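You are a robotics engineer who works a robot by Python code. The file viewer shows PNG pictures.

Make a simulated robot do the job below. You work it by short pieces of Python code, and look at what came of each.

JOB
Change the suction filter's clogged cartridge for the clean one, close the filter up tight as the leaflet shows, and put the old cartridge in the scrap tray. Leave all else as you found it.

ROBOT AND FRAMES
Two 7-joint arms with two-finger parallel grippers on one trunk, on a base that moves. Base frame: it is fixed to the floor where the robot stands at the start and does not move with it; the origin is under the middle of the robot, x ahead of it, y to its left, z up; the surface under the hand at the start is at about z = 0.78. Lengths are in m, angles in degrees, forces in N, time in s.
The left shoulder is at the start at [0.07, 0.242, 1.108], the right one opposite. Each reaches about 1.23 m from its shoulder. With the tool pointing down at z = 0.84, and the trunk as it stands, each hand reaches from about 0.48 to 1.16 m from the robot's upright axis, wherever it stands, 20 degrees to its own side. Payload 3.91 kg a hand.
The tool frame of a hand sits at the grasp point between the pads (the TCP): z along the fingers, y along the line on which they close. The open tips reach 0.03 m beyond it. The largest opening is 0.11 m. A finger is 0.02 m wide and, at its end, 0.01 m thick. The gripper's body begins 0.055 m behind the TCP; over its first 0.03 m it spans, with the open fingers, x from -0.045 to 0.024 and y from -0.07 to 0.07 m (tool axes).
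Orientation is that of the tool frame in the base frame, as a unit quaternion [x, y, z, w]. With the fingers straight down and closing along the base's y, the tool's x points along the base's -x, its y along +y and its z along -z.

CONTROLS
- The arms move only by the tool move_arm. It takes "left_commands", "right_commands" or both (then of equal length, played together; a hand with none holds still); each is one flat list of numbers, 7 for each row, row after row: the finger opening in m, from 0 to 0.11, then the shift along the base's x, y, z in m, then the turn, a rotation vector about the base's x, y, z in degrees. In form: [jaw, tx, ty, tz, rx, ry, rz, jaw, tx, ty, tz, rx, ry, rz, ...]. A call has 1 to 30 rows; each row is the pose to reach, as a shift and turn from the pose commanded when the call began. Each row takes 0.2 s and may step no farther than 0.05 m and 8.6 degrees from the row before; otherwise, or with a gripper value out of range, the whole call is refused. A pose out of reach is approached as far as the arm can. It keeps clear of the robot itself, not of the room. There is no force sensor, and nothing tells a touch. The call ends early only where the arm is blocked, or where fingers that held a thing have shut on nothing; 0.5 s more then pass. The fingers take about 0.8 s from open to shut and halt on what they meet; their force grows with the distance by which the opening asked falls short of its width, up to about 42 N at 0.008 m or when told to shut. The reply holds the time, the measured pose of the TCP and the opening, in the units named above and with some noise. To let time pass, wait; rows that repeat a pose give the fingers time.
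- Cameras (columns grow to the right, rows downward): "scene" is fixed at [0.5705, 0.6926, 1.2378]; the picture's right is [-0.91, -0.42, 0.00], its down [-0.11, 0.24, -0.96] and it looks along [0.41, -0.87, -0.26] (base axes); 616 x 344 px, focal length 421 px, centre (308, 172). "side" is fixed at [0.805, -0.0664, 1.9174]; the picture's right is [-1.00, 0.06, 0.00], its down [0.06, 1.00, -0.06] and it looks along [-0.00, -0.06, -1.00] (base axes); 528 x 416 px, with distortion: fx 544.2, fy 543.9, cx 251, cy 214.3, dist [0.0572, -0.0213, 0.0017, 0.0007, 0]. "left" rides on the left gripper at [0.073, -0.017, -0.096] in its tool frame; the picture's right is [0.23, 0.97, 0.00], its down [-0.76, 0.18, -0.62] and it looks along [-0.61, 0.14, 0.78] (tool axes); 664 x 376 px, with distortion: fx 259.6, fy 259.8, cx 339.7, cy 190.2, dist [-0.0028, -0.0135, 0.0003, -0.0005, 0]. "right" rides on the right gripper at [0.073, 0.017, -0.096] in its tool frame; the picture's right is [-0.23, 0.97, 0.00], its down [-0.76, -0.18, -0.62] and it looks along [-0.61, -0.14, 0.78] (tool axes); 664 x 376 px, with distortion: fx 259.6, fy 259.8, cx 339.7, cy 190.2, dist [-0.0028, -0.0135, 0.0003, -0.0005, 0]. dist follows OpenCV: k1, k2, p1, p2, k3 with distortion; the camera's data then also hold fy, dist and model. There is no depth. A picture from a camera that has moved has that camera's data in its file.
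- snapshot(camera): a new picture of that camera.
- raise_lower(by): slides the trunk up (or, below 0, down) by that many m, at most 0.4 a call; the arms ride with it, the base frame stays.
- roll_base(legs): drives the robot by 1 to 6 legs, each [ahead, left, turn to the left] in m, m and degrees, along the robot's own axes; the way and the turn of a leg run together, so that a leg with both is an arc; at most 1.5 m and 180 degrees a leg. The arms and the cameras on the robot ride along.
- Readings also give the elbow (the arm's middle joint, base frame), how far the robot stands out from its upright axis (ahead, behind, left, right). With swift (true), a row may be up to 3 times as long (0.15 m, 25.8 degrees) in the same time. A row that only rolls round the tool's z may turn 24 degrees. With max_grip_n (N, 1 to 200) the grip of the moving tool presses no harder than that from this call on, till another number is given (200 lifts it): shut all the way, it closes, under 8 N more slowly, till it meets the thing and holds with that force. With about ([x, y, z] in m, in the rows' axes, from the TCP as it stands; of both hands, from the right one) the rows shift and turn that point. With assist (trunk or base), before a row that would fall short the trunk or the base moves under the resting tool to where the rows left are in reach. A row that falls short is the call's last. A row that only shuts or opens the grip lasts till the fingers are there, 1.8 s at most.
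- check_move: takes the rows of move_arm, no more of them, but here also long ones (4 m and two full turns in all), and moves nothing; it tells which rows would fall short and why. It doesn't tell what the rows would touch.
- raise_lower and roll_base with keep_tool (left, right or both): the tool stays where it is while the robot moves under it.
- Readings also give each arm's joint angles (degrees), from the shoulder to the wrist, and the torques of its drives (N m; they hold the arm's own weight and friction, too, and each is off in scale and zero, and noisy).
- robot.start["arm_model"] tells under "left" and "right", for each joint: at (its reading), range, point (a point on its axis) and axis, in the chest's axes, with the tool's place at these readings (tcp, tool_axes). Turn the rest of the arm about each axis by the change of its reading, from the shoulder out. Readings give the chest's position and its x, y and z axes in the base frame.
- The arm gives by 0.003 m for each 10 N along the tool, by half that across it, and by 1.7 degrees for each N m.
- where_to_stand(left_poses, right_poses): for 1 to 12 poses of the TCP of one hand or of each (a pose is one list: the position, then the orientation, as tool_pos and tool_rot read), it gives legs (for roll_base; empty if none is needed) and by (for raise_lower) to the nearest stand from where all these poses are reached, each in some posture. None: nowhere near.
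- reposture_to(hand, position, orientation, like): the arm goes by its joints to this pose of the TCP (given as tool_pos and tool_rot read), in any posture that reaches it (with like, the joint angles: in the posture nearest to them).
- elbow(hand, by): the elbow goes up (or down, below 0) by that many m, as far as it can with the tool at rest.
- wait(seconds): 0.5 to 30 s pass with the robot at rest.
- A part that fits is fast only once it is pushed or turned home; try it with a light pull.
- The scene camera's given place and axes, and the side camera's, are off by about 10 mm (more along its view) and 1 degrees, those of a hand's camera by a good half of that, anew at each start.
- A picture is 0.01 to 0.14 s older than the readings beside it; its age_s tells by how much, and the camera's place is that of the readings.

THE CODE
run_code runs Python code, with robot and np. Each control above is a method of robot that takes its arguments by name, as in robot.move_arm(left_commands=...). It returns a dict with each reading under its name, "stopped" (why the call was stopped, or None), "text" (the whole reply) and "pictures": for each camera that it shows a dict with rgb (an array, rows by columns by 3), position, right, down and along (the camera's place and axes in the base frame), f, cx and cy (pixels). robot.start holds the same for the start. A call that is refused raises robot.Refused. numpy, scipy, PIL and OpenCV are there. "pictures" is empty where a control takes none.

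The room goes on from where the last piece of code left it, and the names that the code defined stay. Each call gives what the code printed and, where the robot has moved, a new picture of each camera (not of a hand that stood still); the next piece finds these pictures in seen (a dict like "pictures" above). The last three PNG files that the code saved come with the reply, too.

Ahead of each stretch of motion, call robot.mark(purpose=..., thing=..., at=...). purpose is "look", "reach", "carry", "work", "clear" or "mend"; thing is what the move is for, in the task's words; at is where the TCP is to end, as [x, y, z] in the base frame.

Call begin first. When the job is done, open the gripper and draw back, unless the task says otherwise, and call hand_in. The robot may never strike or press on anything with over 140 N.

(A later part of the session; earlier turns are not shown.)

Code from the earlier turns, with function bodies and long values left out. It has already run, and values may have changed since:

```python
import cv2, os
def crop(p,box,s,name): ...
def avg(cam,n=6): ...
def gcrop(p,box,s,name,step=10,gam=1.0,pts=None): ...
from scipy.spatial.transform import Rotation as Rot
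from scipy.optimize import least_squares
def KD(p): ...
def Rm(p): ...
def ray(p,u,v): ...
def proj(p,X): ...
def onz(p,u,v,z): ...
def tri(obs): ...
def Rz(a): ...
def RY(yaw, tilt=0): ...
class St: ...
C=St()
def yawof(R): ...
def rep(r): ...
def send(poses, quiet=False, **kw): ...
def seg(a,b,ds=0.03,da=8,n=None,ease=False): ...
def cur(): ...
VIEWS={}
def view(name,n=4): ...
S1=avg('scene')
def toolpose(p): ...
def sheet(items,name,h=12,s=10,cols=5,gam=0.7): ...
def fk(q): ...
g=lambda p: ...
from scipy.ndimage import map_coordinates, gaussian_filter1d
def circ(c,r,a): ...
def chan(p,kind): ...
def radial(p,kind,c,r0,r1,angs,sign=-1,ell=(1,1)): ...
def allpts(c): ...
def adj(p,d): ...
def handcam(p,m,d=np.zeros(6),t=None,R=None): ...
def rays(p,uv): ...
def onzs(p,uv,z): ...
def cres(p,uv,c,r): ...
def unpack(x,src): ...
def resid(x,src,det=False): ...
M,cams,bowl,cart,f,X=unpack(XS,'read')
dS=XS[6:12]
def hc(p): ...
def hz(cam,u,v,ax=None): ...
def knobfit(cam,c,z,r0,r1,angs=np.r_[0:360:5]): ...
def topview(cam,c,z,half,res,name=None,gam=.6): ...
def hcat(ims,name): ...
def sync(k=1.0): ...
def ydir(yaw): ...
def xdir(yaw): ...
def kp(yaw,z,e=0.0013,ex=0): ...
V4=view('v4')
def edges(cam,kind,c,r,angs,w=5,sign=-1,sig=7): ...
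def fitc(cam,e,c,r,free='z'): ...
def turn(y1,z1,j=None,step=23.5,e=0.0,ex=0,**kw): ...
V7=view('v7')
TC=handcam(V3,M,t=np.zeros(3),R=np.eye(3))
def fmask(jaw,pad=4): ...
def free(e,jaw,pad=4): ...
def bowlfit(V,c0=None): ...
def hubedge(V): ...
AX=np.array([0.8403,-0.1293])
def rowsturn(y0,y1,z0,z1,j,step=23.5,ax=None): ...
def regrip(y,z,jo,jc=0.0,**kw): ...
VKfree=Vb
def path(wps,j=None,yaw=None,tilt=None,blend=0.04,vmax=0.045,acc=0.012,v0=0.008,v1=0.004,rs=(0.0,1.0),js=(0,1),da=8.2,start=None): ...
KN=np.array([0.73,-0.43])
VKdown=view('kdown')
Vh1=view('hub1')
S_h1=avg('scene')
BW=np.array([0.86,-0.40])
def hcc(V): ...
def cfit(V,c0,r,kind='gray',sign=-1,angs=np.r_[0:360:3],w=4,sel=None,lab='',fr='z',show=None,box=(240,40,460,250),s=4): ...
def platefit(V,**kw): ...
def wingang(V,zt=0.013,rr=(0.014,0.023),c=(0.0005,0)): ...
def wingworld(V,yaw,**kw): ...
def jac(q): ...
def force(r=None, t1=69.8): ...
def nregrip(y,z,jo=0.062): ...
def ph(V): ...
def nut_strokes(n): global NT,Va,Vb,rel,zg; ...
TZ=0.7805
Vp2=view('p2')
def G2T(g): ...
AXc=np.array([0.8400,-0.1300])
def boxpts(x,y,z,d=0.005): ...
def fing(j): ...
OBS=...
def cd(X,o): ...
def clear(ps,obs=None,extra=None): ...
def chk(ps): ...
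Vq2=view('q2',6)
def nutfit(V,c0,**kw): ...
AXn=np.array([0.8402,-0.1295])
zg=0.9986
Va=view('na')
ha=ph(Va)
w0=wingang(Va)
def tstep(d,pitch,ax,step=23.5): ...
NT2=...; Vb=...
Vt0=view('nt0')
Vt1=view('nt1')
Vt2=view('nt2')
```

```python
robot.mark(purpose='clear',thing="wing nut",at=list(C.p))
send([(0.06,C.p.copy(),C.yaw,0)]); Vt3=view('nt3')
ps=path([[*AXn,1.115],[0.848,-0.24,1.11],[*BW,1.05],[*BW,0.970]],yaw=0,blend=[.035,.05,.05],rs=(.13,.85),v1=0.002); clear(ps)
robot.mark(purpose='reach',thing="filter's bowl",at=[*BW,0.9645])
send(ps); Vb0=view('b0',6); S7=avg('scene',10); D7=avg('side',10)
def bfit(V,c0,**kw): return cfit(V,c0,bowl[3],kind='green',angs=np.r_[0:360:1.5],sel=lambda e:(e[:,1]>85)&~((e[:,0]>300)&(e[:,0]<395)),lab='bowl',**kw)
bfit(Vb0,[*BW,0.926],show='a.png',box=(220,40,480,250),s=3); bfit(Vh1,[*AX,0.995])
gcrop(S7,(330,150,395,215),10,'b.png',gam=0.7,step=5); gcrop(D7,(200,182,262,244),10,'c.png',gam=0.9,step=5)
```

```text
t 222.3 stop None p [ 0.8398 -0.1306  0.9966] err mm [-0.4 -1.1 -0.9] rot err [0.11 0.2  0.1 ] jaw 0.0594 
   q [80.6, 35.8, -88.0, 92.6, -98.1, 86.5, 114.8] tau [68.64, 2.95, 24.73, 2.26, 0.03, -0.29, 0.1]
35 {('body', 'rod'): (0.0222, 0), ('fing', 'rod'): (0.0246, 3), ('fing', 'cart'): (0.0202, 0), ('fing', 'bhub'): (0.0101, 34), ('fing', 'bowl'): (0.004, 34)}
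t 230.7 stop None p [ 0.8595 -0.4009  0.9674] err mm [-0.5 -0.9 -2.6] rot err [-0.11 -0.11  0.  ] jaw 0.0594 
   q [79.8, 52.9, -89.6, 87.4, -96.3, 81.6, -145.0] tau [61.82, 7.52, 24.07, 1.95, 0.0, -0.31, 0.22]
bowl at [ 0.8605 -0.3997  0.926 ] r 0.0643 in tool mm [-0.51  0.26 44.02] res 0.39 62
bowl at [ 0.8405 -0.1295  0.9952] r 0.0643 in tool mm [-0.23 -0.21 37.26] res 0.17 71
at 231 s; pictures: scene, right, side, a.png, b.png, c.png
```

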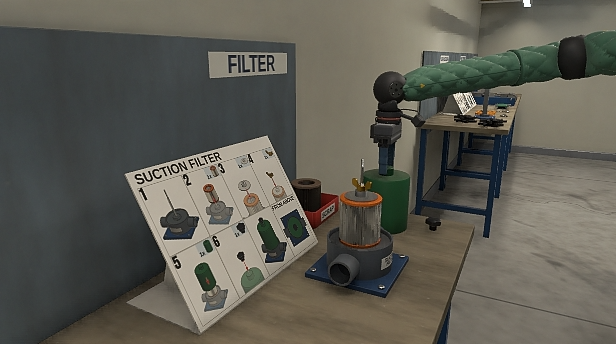

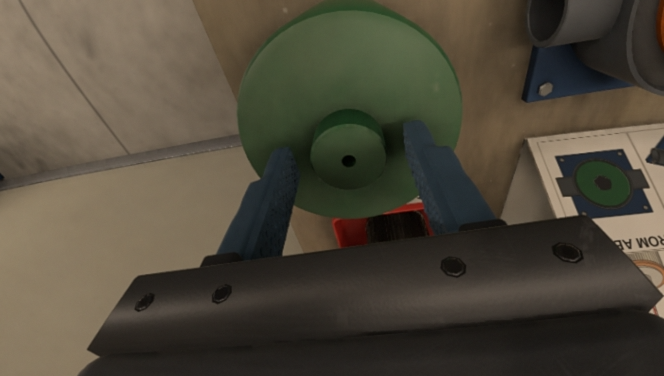

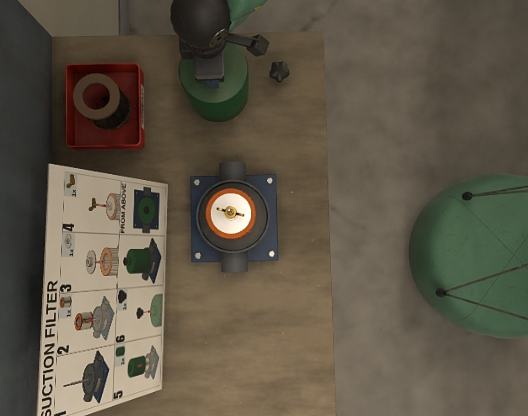

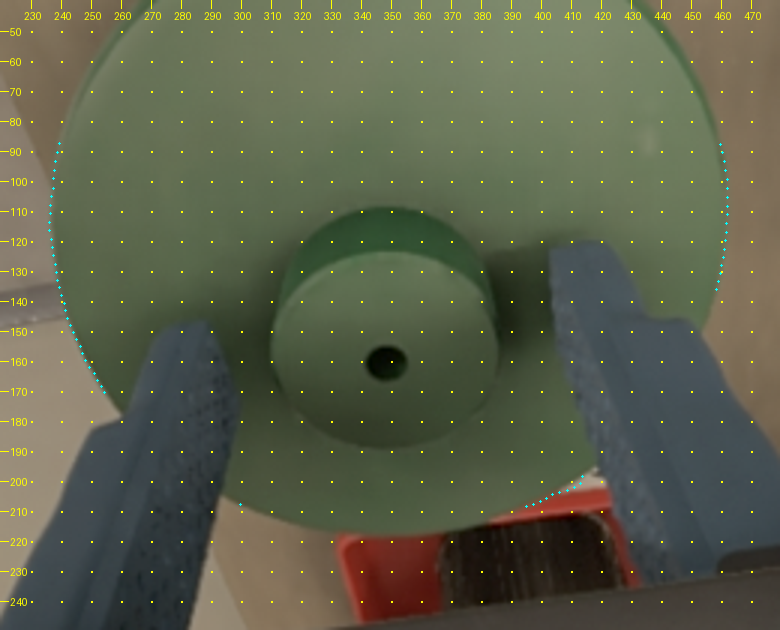

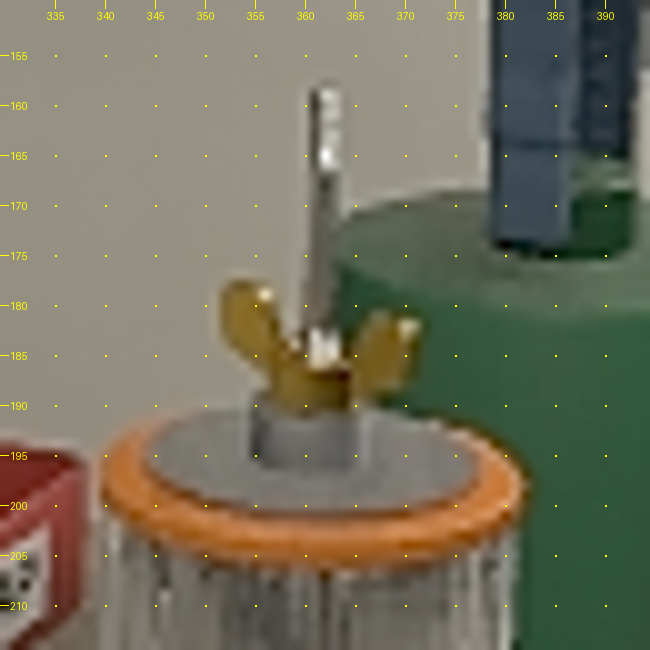

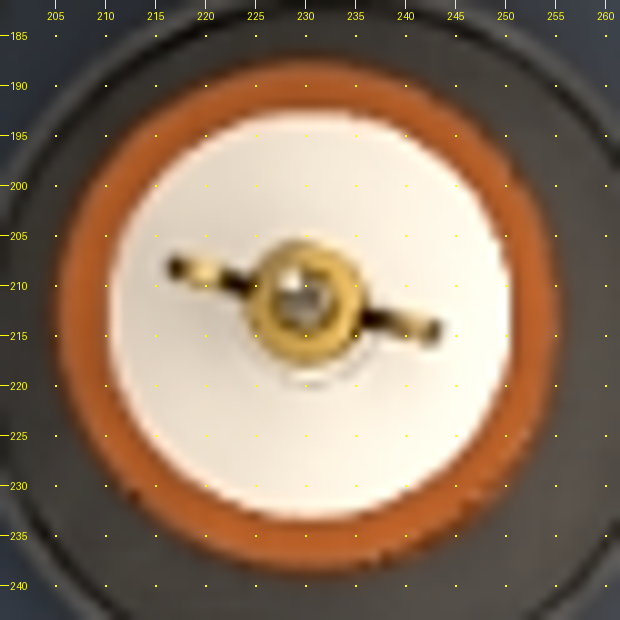

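```python
p=np.array([0.8603,-0.3997,0.9643])
send([(0.06,p,0,0),(0.0,p,0,0)]); Vb1=view('b1',6); bfit(Vb1,[*BW,0.926])
AXb=np.array([0.8404,-0.1297])
robot.mark(purpose='carry',thing="filter's bowl",at=[*AXb,1.033])
ps=path([[*p[:2],1.13],[0.853,-0.30,1.255],[*AXb,1.262],[*AXb,1.087]],blend=[.08,.07,.035],acc=0.007,v0=0.003,v1=0.002,vmax=0.04)
load=np.vstack([circ([0,0,z],r,np.r_[0:360:5]) for z in (.04,.08,.12,.15,.17,.187) for r in (.061,.065)]); clear(ps,['rod','cart','base'],extra=load)
send(ps); Vb2=view('b2',8); S_b2=avg('scene',10); bfit(Vb2,[*AXb,1.049]); print(force(t1=72.5).round(1))
gcrop(S_b2,(315,120,410,260),7,'b.png',gam=0.7); gcrop(Vb2,(220,0,480,250),3,'a.png',gam=0.6)
```

```text
t 232.2 stop None p [ 0.8589 -0.4023  0.9626] err mm [-1.4 -2.6 -1.7] rot err [-0.11  0.    0.  ] jaw 0.0396 
   q [79.5, 52.8, -89.7, 87.1, -96.5, 81.3, -145.2] tau [61.04, 8.41, 23.78, 0.98, 0.09, -0.02, 0.16]
bowl at [ 0.8593 -0.3997  0.9256] r 0.0643 in tool mm [ 0.96  0.03 38.7 ] res 0.26 69
22 {('load', 'rod'): (0.0373, 13), ('load', 'cart'): (0.0145, 18), ('load', 'base'): (0.037, 21)}
t 237.0 stop None p [ 0.8411 -0.1295  1.0862] err mm [ 0.7  0.2 -0.8] rot err [-0.23  0.    0.  ] jaw 0.0396 
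   q [88.3, 36.2, -89.2, 94.1, -92.0, 89.8, -122.1] tau [74.1, 1.66, 27.81, 0.75, 0.15, -0.16, 0.15]
bowl at [ 0.8396 -0.1297  1.0482] r 0.0643 in tool mm [ 0.84 -0.05 38.78] res 0.18 68
[-0.8 -0.1  2.3]
at 237 s; pictures: scene, right, side, b.png, a.png
```

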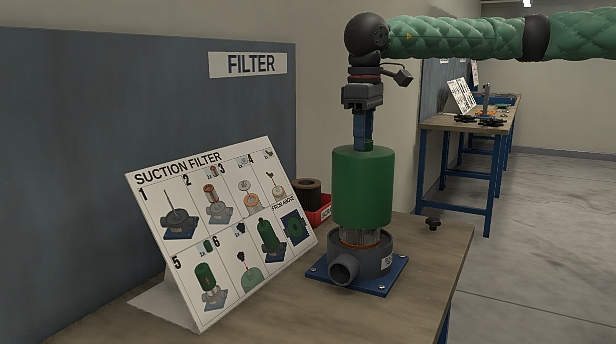

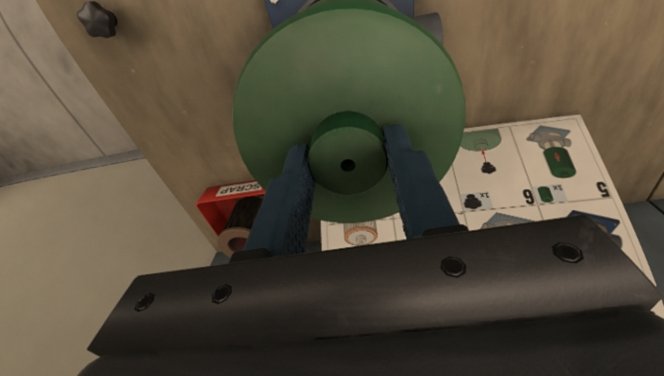

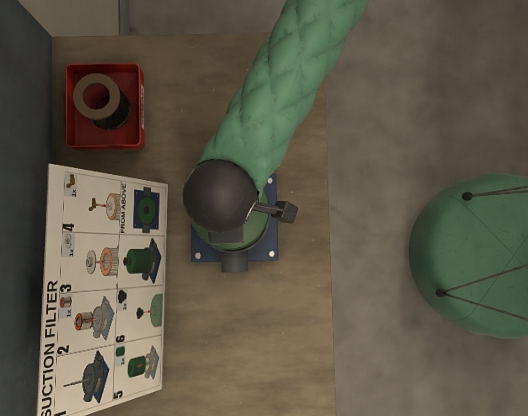

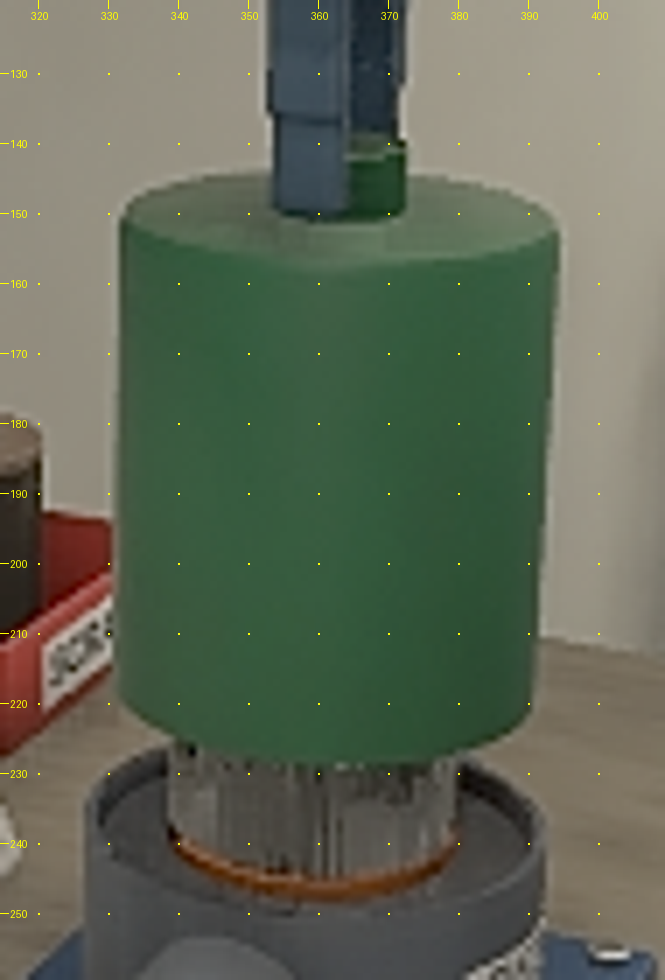

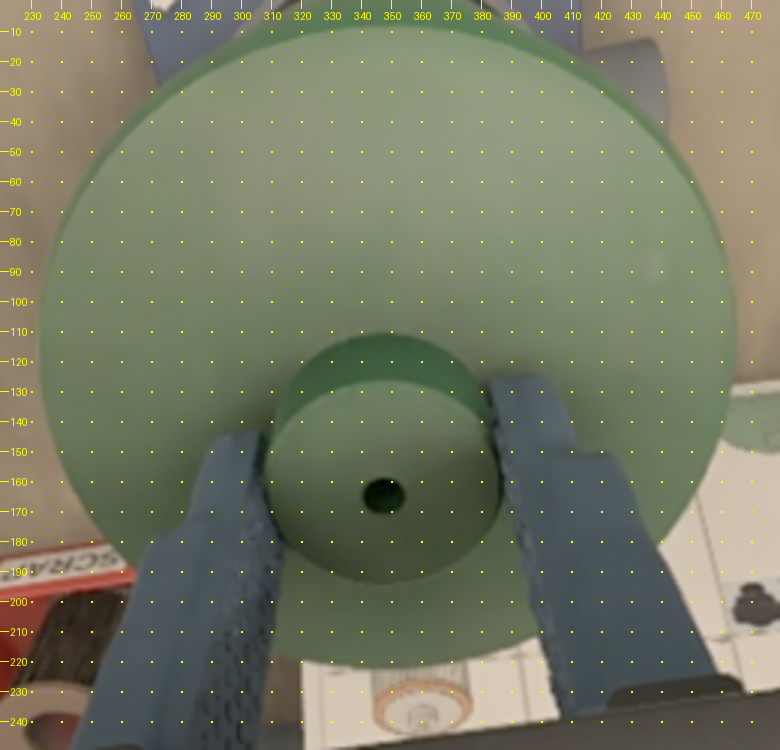

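```python
def sil(S,v0,v1,uL,uR,kind='green',w=4,sgn=1):
    c=adj(S,dS); I=chan(S,kind); out=[]
    for v in range(v0,v1):
        es=[]
        for uc,s in ((uL,sgn),(uR,-sgn)):
            u=np.arange(uc-w-2,uc+w+2,.05); d=gaussian_filter1d(map_coordinates(I,[np.full(len(u),v),u],order=1),14,order=1)*s
            k=40+np.argmax(d[40:-40]); ww=np.clip(d[k-30:k+31],0,None); es.append(hz(c,(u[k-30:k+31]*ww).sum()/ww.sum(),v,np.array([.84,-.1302]))[1])
        out.append(es)
    out=np.array(out)*1e3; return np.round(np.median(out,0),2), round(float(np.median(out.mean(1))),2)
print('seated',sil(S1,178,186,330.5,392),sil(S_h1,178,186,330.5,392),sil(S_h1,178,186,330.5,392,'gray',sgn=-1))
print('now top',sil(S_b2,154,166,331.5,394),sil(S_b2,154,166,331.5,394,'gray',sgn=-1),'mid',sil(S_b2,178,188,331,392.5),sil(S_b2,178,188,331,392.5,'gray',sgn=-1))
LP=[np.array([0.9752,-0.2103,0.786]),np.array([1.0065,0.2112,0.786])]
l3=tri([(cams['D'],48,163),(cams['S'],267.5,135.5)])[0]+[0,0,.003]; ln=np.cross(LP[1]-LP[0],l3-LP[0]); ln/=np.linalg.norm(ln); print(l3)
def model3d(c,uv):
    d=rays(c,uv);o=c['position'];out=[]
    for di in d:
        Xl=o+di*((LP[0]-o)@ln)/(di@ln); Xt=o+di*(TZ-o[2])/di[2]; Xf=o+di*(0-o[2])/di[2]
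        if -0.205<Xl[1]<0.2 and 0.786<Xl[2]<l3[2]: out.append(Xl)
        elif 0.635<Xt[0]<0.99 and Xt[1]>-0.51: out.append(Xt)
        elif Xt[1]<-0.56 and di[2]<0: out.append(Xf if Xf[0]<1.25 else o+di*(1.25-o[0])/di[0])
        else: out.append([np.nan]*3)
    return np.array(out)
def relpose(Vref,V,excl=(),name=None):
    m=(fmask(0.06,6)|fmask(0.03,6))==0; m=m.astype(np.uint8)*255
    cv2.ellipse(m,(349,110),(128,128),0,0,360,0,-1)
    for b in excl: cv2.rectangle(m,b[:2],b[2:],0,-1)
    def nrm(p):
        a=g(p); a=np.log(a+10); a=cv2.GaussianBlur(a,(0,0),.8)-cv2.GaussianBlur(a,(0,0),6); return np.clip(128+a*500,0,255).astype(np.uint8)
    a,b=nrm(Vref),nrm(V); c0=hcc(Vref); c1=hcc(V)
    p0=cv2.goodFeaturesToTrack(a,400,0.002,6,mask=m)[:,0]; X=model3d(c0,p0); ok=~np.isnan(X[:,0]); p0=p0[ok];X=X[ok]
    pg=proj(c1,X).astype(np.float32)
    p1,st,_=cv2.calcOpticalFlowPyrLK(a,b,p0,pg.copy(),winSize=(13,13),maxLevel=0,flags=cv2.OPTFLOW_USE_INITIAL_FLOW)
    ok=(st[:,0]==1)&(np.linalg.norm(p1-pg,axis=1)<4); X=X[ok];p1=p1[ok]
    s=least_squares(lambda d:(proj(handcam(V,M,d,V['cp'],V['cR'].as_matrix()),X)-p1).ravel()/.15,np.zeros(6),loss='cauchy',x_scale=.001)
    print('n',len(X),'floor',(X[:,2]<.7).sum(),'d mm',np.round(s.x[:3]*1e3,2),'deg',np.round(np.degrees(s.x[3:]),2),'res',np.median(np.abs(s.fun)*.15).round(2),'at tips',np.round((s.x[:3]+np.cross(s.x[3:],[0,0,-.04]))*1e3,2))
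    if name: gcrop(V,(0,0,664,376),2,name,step=50,pts=p1,gam=.7)
    return s.x
ex=[(40,50,235,210),(205,185,280,270),(135,0,170,30)]
relpose(Vq2,Vb2,ex,'a.png'); relpose(Vp2,Vb2,ex+[(480,0,664,50)]); relpose(Vp2,Vq2,ex+[(480,0,664,50)]); relpose(Vh1,Vb2,[(480,0,664,50),(170,190,310,270)])
```

```text
seated (array([ 64.64, -63.84]), 0.37) (array([ 64.72, -63.77]), 0.43) (array([ 65.18, -63.97]), 0.62)
now top (array([ 63.67, -64.55]), -0.44) (array([ 64.25, -64.99]), -0.41) mid (array([ 63.11, -64.56]), -0.72) (array([ 64.04, -64.98]), -0.46)
[ 1.1245 -0.223   1.0447]
n 148 floor 23 d mm [0.01 0.03 1.47] deg [-0.2  -0.01 -0.15] res 0.1 at tips [ 0.02 -0.11  1.47]
n 148 floor 19 d mm [ 1.8  -1.05 -0.31] deg [-0.2  -0.04 -0.06] res 0.09 at tips [ 1.83 -1.2  -0.31]
n 159 floor 24 d mm [ 1.84 -1.13 -1.7 ] deg [ 0.01 -0.01  0.08] res 0.08 at tips [ 1.84 -1.12 -1.7 ]
n 149 floor 28 d mm [-0.42 -0.65  1.33] deg [-0.2   0.03  0.21] res 0.34 at tips [-0.44 -0.79  1.33]
at 237 s; pictures: a.png
```

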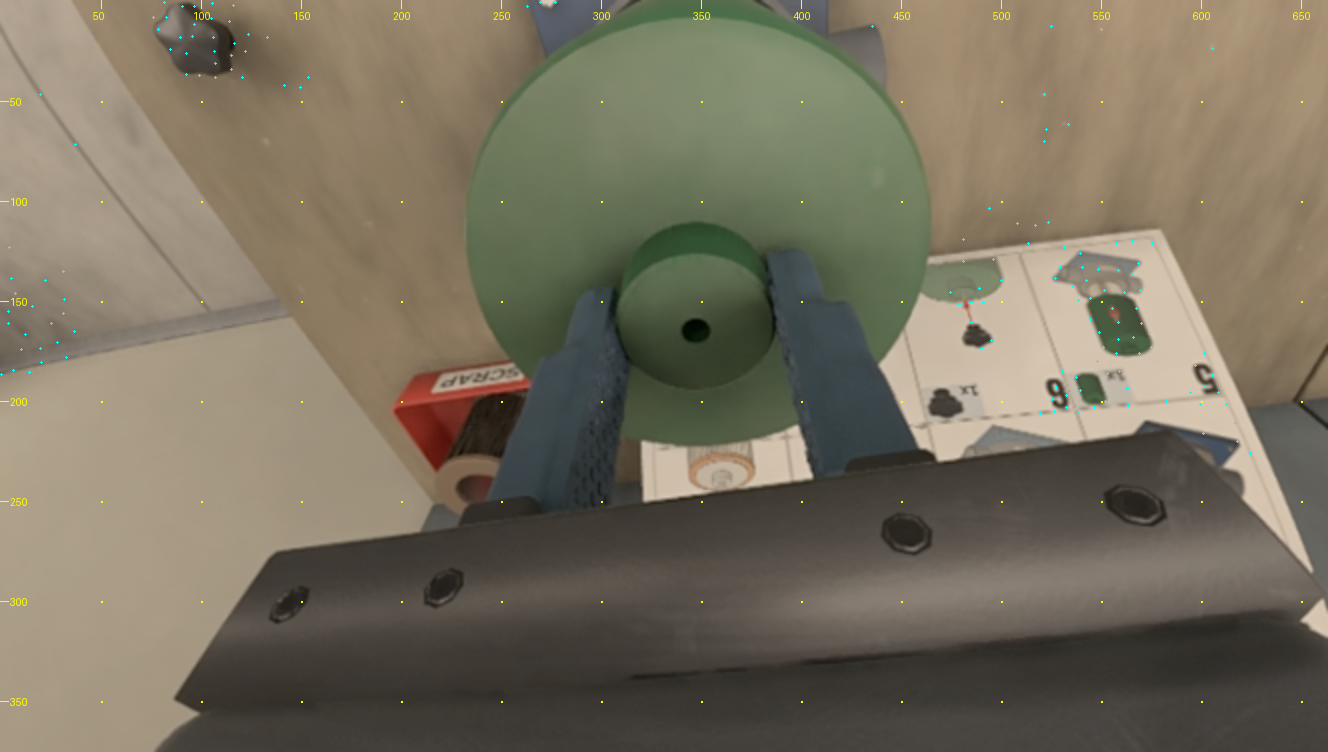

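```python
AXb=np.array([0.8412,-0.1293])
r=send([(0,np.r_[AXb,z],0,0) for z in (1.083,1.079,1.075,1.071,1.068)]); F=force(t1=73.5); print(F.round(1))
if F[2]>-7 and not r['stopped']:
    r=send([(0,np.r_[AXb,z],0,0) for z in (1.062,1.055,1.048,1.042)]); F=force(t1=73.5); print(F.round(1))
Vb3=view('b3',6); S_b3=avg('scene',8); bfit(Vb3,[*AXb,C.p[2]-.039])
gcrop(S_b3,(315,130,410,270),7,'b.png',gam=0.7); gcrop(Vb3,(290,100,410,220),6,'a.png',gam=0.6)
```

```text
t 238.3 stop None p [ 0.8405 -0.1296  1.067 ] err mm [-0.7 -0.3 -1. ] rot err [-0.23  0.    0.  ] jaw 0.0396 
   q [87.2, 36.0, -89.6, 93.8, -92.9, 88.8, -122.2] tau [73.73, 2.5, 27.88, 1.02, 0.04, -0.28, 0.13]
[0.  0.1 0.3]
t 239.4 stop None p [ 0.8404 -0.1293  1.042 ] err mm [-0.8  0.   0. ] rot err [-0.23  0.    0.  ] jaw 0.0396 
   q [85.7, 36.0, -90.2, 93.6, -94.3, 87.3, -122.2] tau [73.31, 1.68, 27.49, 2.35, 0.35, -0.32, 0.23]
[-1.1  1.   0.1]
bowl at [ 0.8405 -0.1294  1.0033] r 0.0643 in tool mm [ 0.75 -0.06 38.7 ] res 0.16 69
at 239 s; pictures: scene, right, side, b.png, a.png
```

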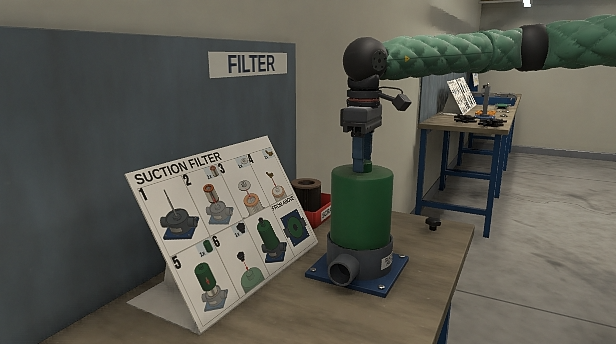

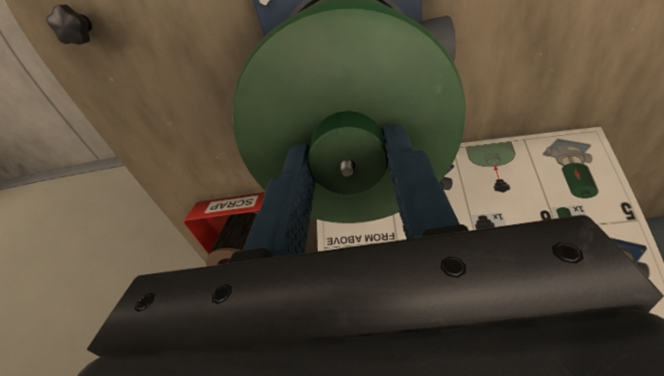

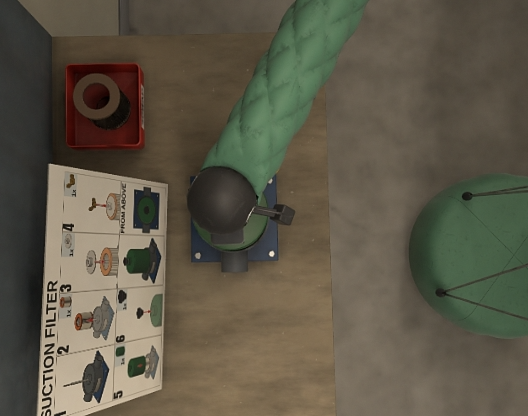

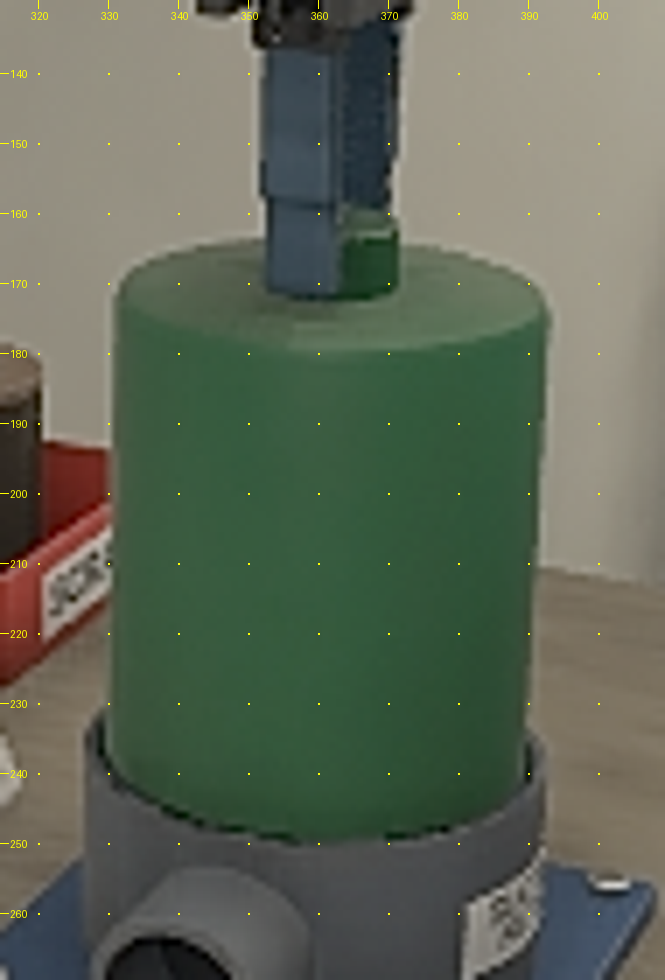

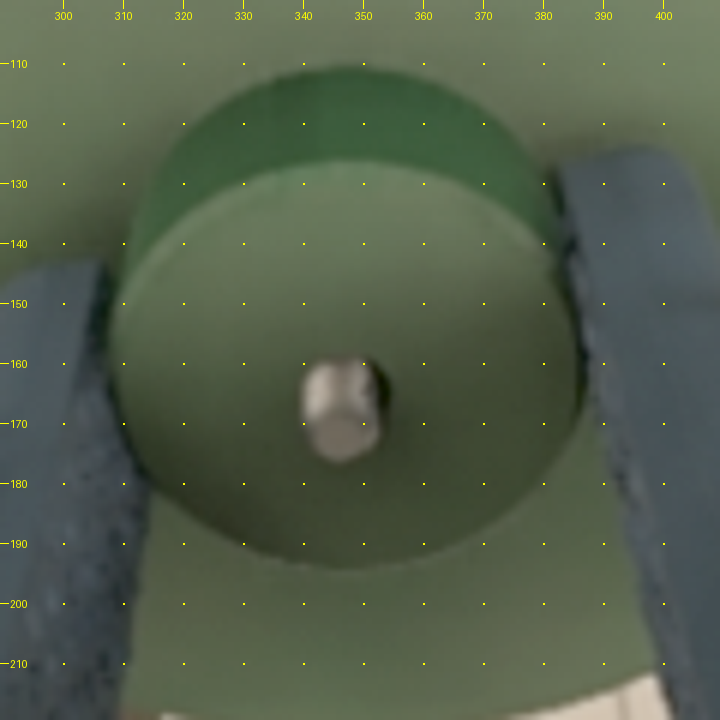

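```python
AXb=np.array([0.8412,-0.1298])
robot.mark(purpose='work',thing="filter's bowl",at=[*AXb,1.032])
r=send([(0,np.r_[AXb,z],0,0) for z in (1.038,1.034,1.0315)]); F=force(t1=73.5); print(F.round(1))
Vb4=view('b4',6); S_b4=avg('scene',8); bfit(Vb4,[*AXb,C.p[2]-.039])
gcrop(S_b4,(315,130,410,270),6,'b.png',gam=0.7); gcrop(S_h1,(315,130,410,270),6,'c.png',gam=0.7); gcrop(Vb4,(290,100,410,220),5,'a.png',gam=0.6)
```

```text
t 240.4 stop None p [ 0.8409 -0.1302  1.0325] err mm [-0.3 -0.4  1. ] rot err [-0.23  0.    0.  ] jaw 0.0396 
   q [85.2, 36.0, -90.4, 93.4, -94.7, 86.8, -122.4] tau [68.49, 1.61, 25.01, 2.13, 0.54, -0.44, 0.08]
[-1.4  2.  -6.1]
bowl at [ 0.8404 -0.1299  0.9928] r 0.0643 in tool mm [ 0.81 -0.06 38.71] res 0.16 69
at 240 s; pictures: scene, right, side, b.png, c.png, a.png
```

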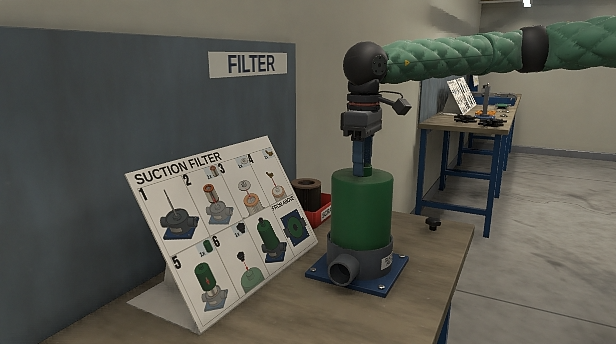

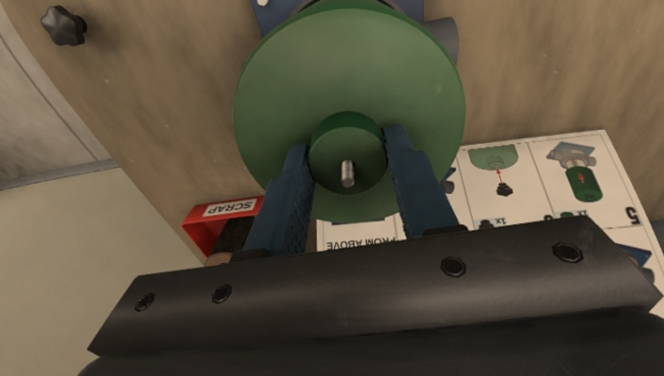

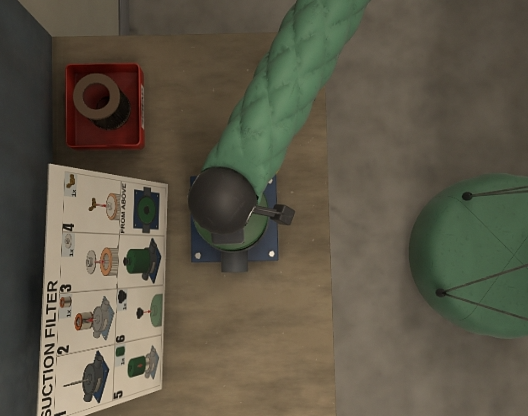

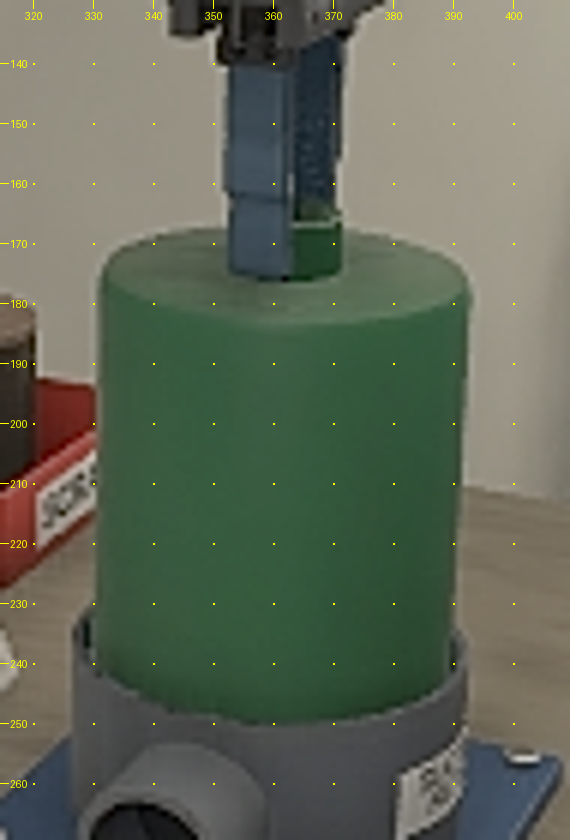

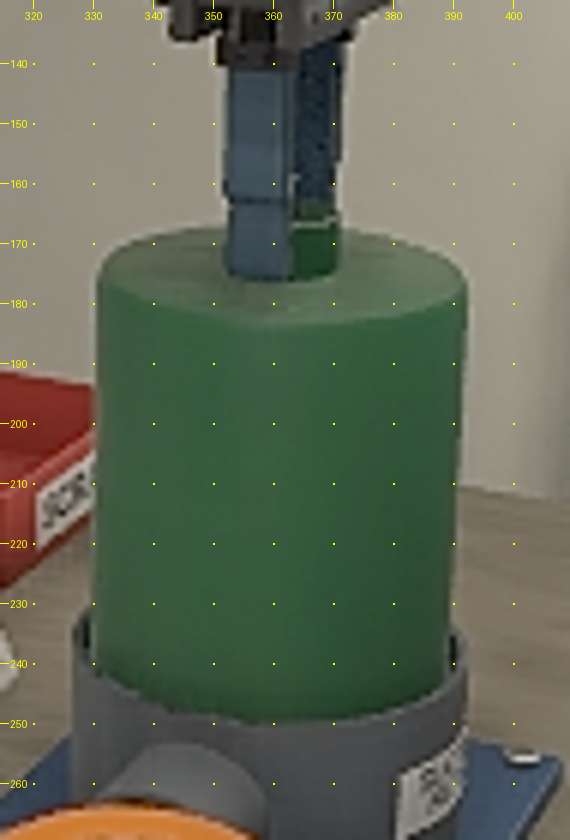

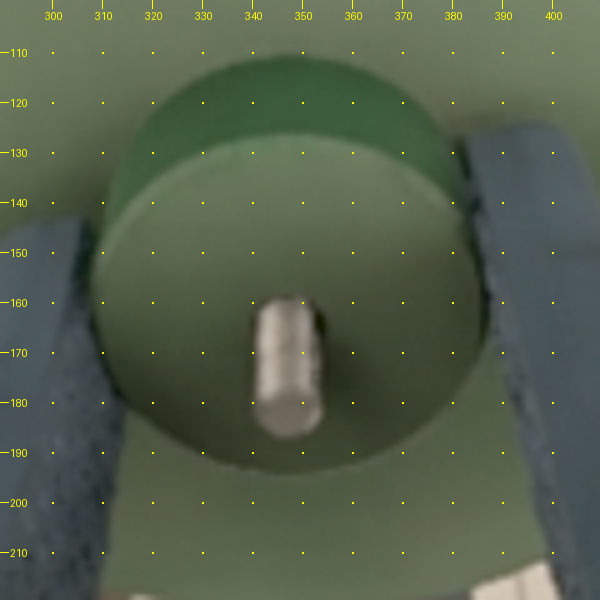

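```python
robot.mark(purpose='clear',thing="filter's bowl",at=[*AXb,1.034])
send([(0.06,np.r_[AXb,1.034],0,0)]); Vb5=view('b5'); bfit(Vb5,[*AXb,0.995])
OBS={'rod':OBS['rod'],'base':OBS['base'],'bowl':(AXc,.065,.85,1.0),'bhub':(AXc,.02,.9,1.02)}
ps=path([[*AXb,1.11],[0.77,-0.32,1.09],[*KN,0.93],[*KN,0.8185]],blend=[.035,.08,.06],v1=0.002,acc=0.01); clear(ps)
robot.mark(purpose='reach',thing="filter's knob",at=[*KN,0.818])
send(ps); Vk0=view('k0',8)
def ktool(V,z,c=(347,168),angs=np.r_[-15:195:3],kind='gray',show=None):
    cam=dict(TC); cam['rgb']=V['rgb']; e=radial(cam,kind,c,27,50,angs,1); e=free(e,V['jaw'],2); X=onzs(cam,e,z)[:,:2]
    def f(x):
        d=X-x[:2];a=np.arctan2(d[:,1],d[:,0]);return (np.hypot(*d.T)-x[2]*(1+0.105*np.cos(5*(a-x[3]))))/.0002
    s=min((least_squares(f,[0,0,.02,a0],loss='cauchy',x_scale=[.001,.001,.001,.1]) for a0 in (0,.3,.6,.9)),key=lambda s:s.cost)
    print('knob in tool',np.round(s.x[:3]*1e3,2),round(np.degrees(s.x[3])%72,1),np.median(np.abs(s.fun)).round(2),len(e))
    if show: gcrop(V,(280,105,420,225),5,show,gam=.6,pts=e)
    return s.x
ktool(Vk0,0.012,show='a.png'); ktool(VKdown,0.012); ktool(VIEWS['k2a'],0.012,show='b.png'); ktool(VIEWS['k2b'],0.012); ktool(V7,0.012); ktool(VKfree,0.012); ktool(V4,0.012)
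```

```text
t 241.3 stop None p [ 0.8401 -0.1279  1.0329] err mm [-1.1  1.9 -1.1] rot err [-0.23  0.    0.  ] jaw 0.0595 
   q [85.2, 35.9, -90.4, 93.3, -94.6, 86.9, -122.4] tau [69.85, 2.61, 24.61, 1.3, 0.05, -0.26, 0.18]
bowl at [ 0.8402 -0.1304  0.9956] r 0.0643 in tool mm [ 0.96 -0.61 38.35] res 0.22 64
17 {('fing', 'rod'): (0.0248, 0), ('fing', 'bowl'): (0.0071, 0), ('fing', 'bhub'): (0.0098, 0)}
t 245.2 stop None p [ 0.7281 -0.4305  0.8168] err mm [-1.9 -0.5 -1.7] rot err [0.   0.23 0.  ] jaw 0.0595 
   q [70.9, 61.5, -96.4, 98.8, -103.8, 68.6, -139.5] tau [50.23, 13.19, 22.18, 3.71, -0.02, -0.29, 0.2]
knob in tool [-1.55  0.34 20.1 ] 18.1 0.28 70
knob in tool [-0.99 -0.88 20.21] 17.8 0.25 70
knob in tool [-1.78 -0.47 20.24] 54.2 0.48 53
knob in tool [-2.02 -0.47 20.01] 53.7 0.95 52
knob in tool [-3.17 -0.46 20.27] 18.3 0.71 43
knob in tool [-0.7  -0.54 20.33] 18.3 0.64 43
knob in tool [-3.37 -2.14 20.27] 17.4 0.29 70
at 245 s; pictures: scene, right, side, a.png, b.png
```

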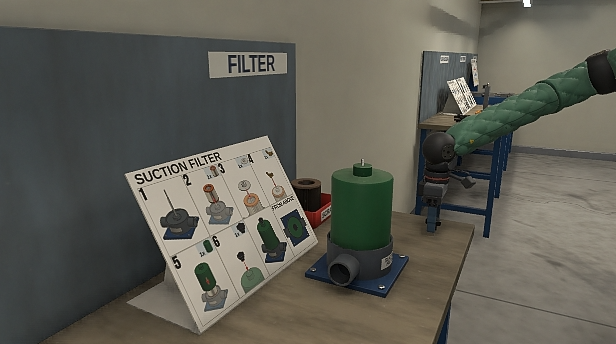

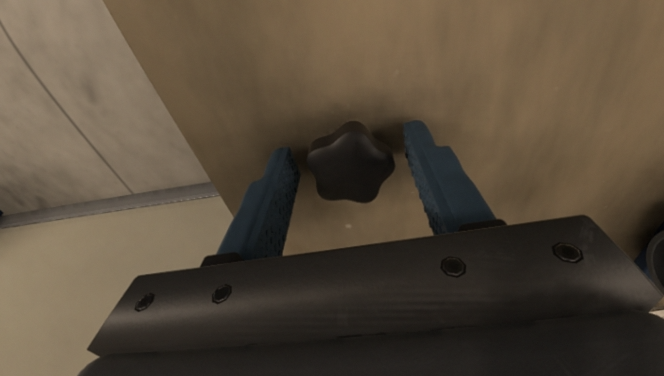

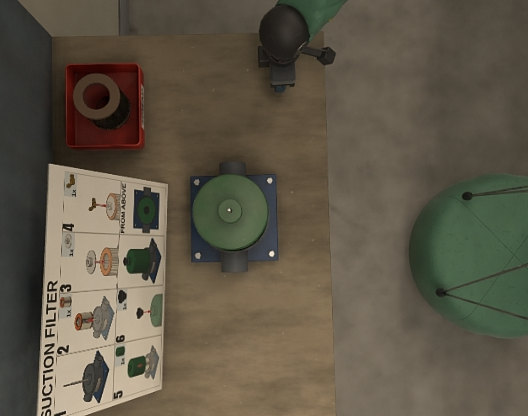

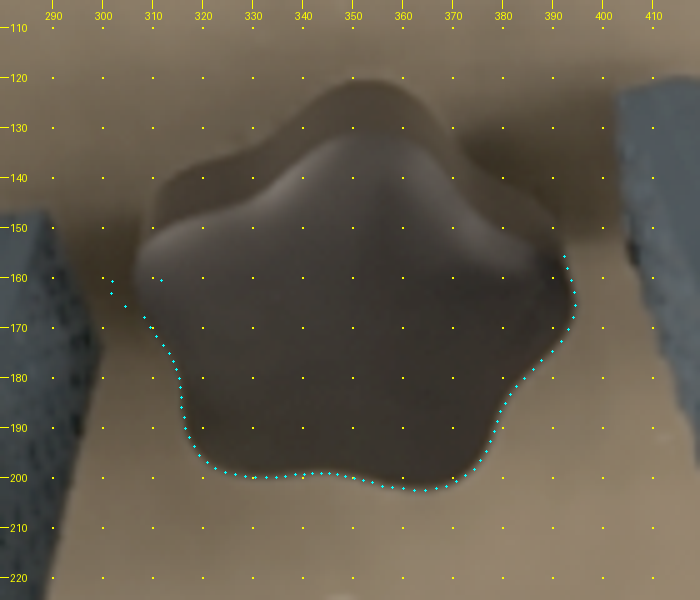

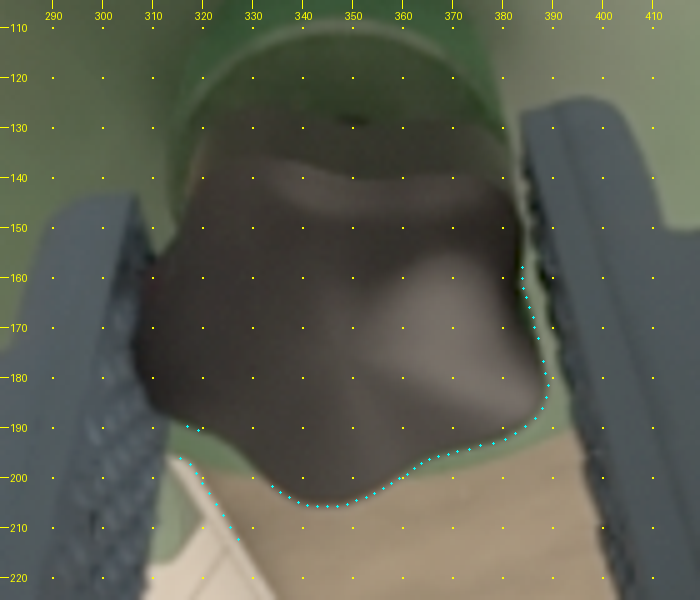

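```python
p=np.array([0.7299,-0.4293,0.8185])
send([(0.0,p,0,0)]); Vk1=view('k1',6); kx=ktool(Vk1,0.012)
AXk=np.array([0.8405,-0.1294])
robot.mark(purpose='carry',thing="filter's knob",at=[*AXk,1.061])
ps=path([[*p[:2],0.94],[0.765,-0.32,1.09],[*AXk,1.112],[*AXk,1.079]],yaw=43,blend=[.06,.08,.022],acc=0.009,v0=0.004,v1=0.002,rs=(.25,.85))
load=np.vstack([circ([0,0,z],r,np.r_[0:360:20]) for z,r in ((.04,.009),(.022,.022))]); clear(ps,extra=load)
send(ps); Vk2=view('k2',8); S_k2=avg('scene',10); bfit(Vk2,[*AXk,0.995]); bfit(VKfree,[*AXk,0.995]); ktool(Vk2,0.012,kind='green',show='a.png'); ktool(Vk2,0.012)
gcrop(S_k2,(340,130,385,180),16,'c.png',gam=0.7,step=5)
relpose(VKfree,Vk2,[(450,65,580,180),(45,60,205,205)])
```

```text
t 246.2 stop None p [ 0.7293 -0.43    0.8174] err mm [-0.6 -0.7 -1.1] rot err [0.   0.34 0.  ] jaw 0.0399 
   q [70.9, 61.5, -96.2, 98.8, -103.5, 68.7, -139.7] tau [50.24, 12.68, 22.2, 3.09, 0.07, -0.21, 0.19]
knob in tool [-1.4  -0.6  20.12] 17.8 0.29 45
17 {('load', 'rod'): (0.0051, 16), ('load', 'bhub'): (0.019, 16), ('load', 'bowl'): (0.039, 16)}
t 250.1 stop None p [ 0.8413 -0.1286  1.0781] err mm [ 0.8  0.8 -0.9] rot err [ 0.    0.   -0.08] jaw 0.0399 
   q [87.8, 36.2, -89.4, 93.9, -92.4, 89.0, -165.1] tau [70.29, 1.58, 25.07, 0.33, 0.13, -0.29, 0.18]
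bowl at [ 0.8393 -0.1298  0.995 ] r 0.0643 in tool mm [ 1.14  0.56 84.02] res 0.16 57
bowl at [ 0.8399 -0.1302  0.9959] r 0.0643 in tool mm [ 0.84 -0.46 69.1 ] res 0.17 60
knob in tool [-8.6  -3.   15.31] 38.9 5.24 38
knob in tool [-1.24 -0.62 20.24] 18.0 0.41 45
n 151 floor 0 d mm [0.35 0.74 1.05] deg [-0.15  0.06 -0.3 ] res 0.27 at tips [0.31 0.63 1.05]
at 250 s; pictures: scene, right, side, a.png, c.png
```

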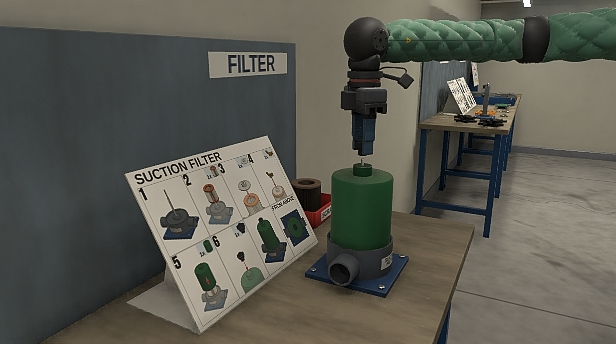

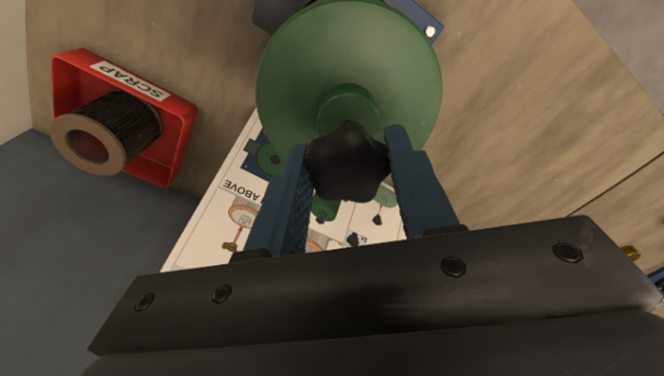

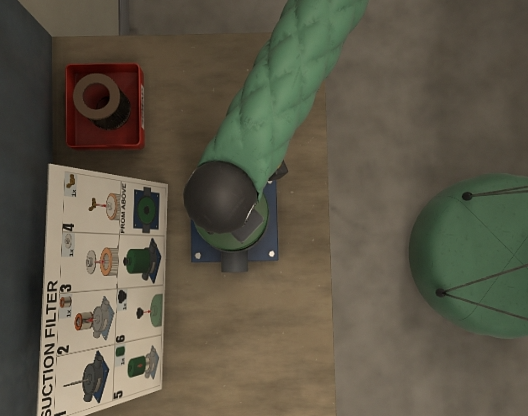

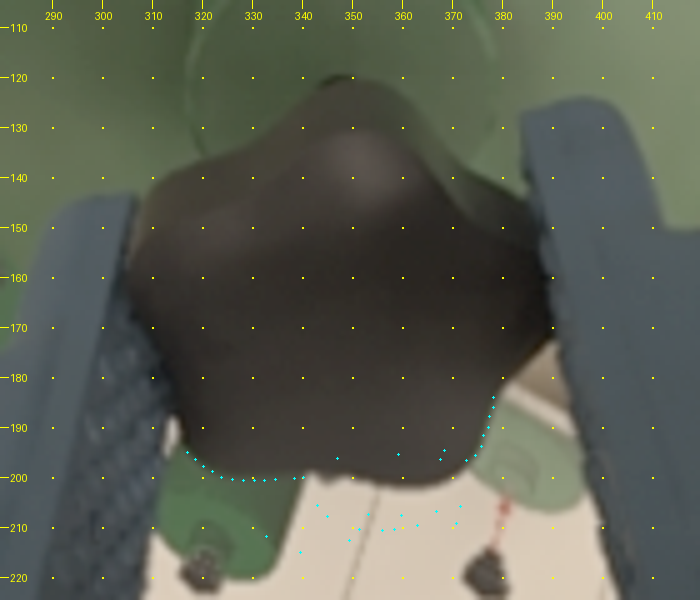

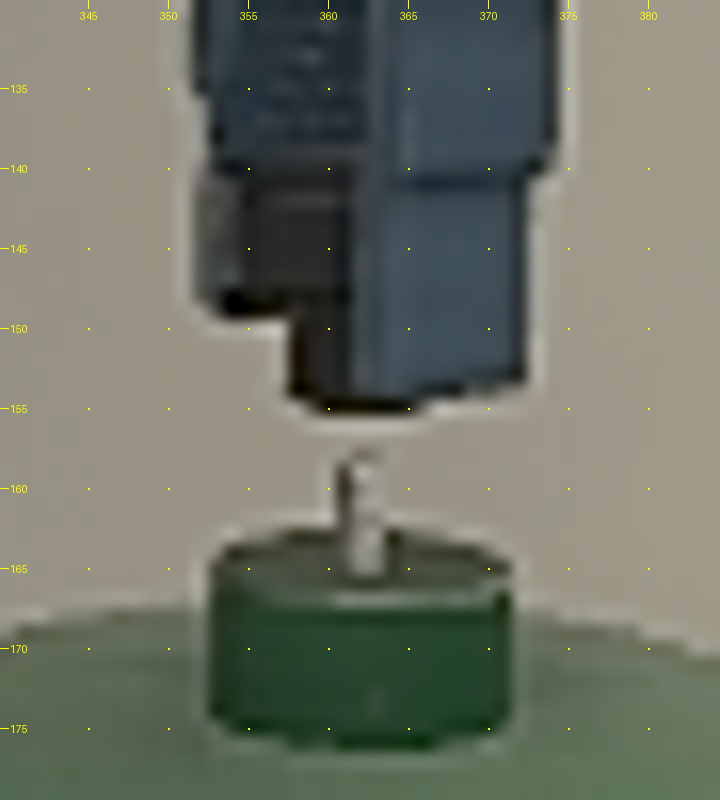

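```python
AXk=np.array([0.8398,-0.1295])
r=send([(0,np.r_[AXk,z],43,0) for z in (1.076,1.073,1.070,1.068)]); F=force(t1=70.3); print(F.round(1))
if F[2]>-6 and not r['stopped']:
    r=send([(0,np.r_[AXk,z],43,0) for z in (1.064,1.061,1.0592)]); F=force(t1=70.3); print(F.round(1))
def bh(V): 
    x=bfit(V,[*AXk,0.995]); return V['cp'][2]-x[2]
Vk3=view('k3',6); h0=bh(Vk3); ktool(Vk3,0.012)
gcrop(avg('scene',8),(340,130,385,180),16,'c.png',gam=0.7,step=5)
```

```text
t 251.1 stop None p [ 0.8398 -0.129   1.0676] err mm [ 0.   0.5 -0.4] rot err [ 0.15 -0.06 -0.08] jaw 0.0399 
   q [87.1, 36.2, -89.7, 93.9, -93.0, 88.4, -165.1] tau [69.5, 1.47, 25.0, 1.12, 0.04, -0.32, 0.24]
[ 0.1  0.3 -1.1]
t 252.1 stop None p [ 0.8408 -0.1294  1.0607] err mm [1.  0.1 1.5] rot err [ 0.15 -0.06 -0.08] jaw 0.0399 
   q [86.7, 36.2, -89.8, 93.8, -93.3, 88.0, -165.2] tau [62.62, 0.62, 21.0, 3.12, 0.74, 0.1, 0.27]
[-3.5  0.4 -8.9]
bowl at [ 0.8388 -0.1295  0.9929] r 0.0643 in tool mm [ 0.72  0.62 66.31] res 0.23 62
knob in tool [-0.56 -0.68 20.8 ] 18.4 0.49 44
at 252 s; pictures: scene, right, side, c.png
```

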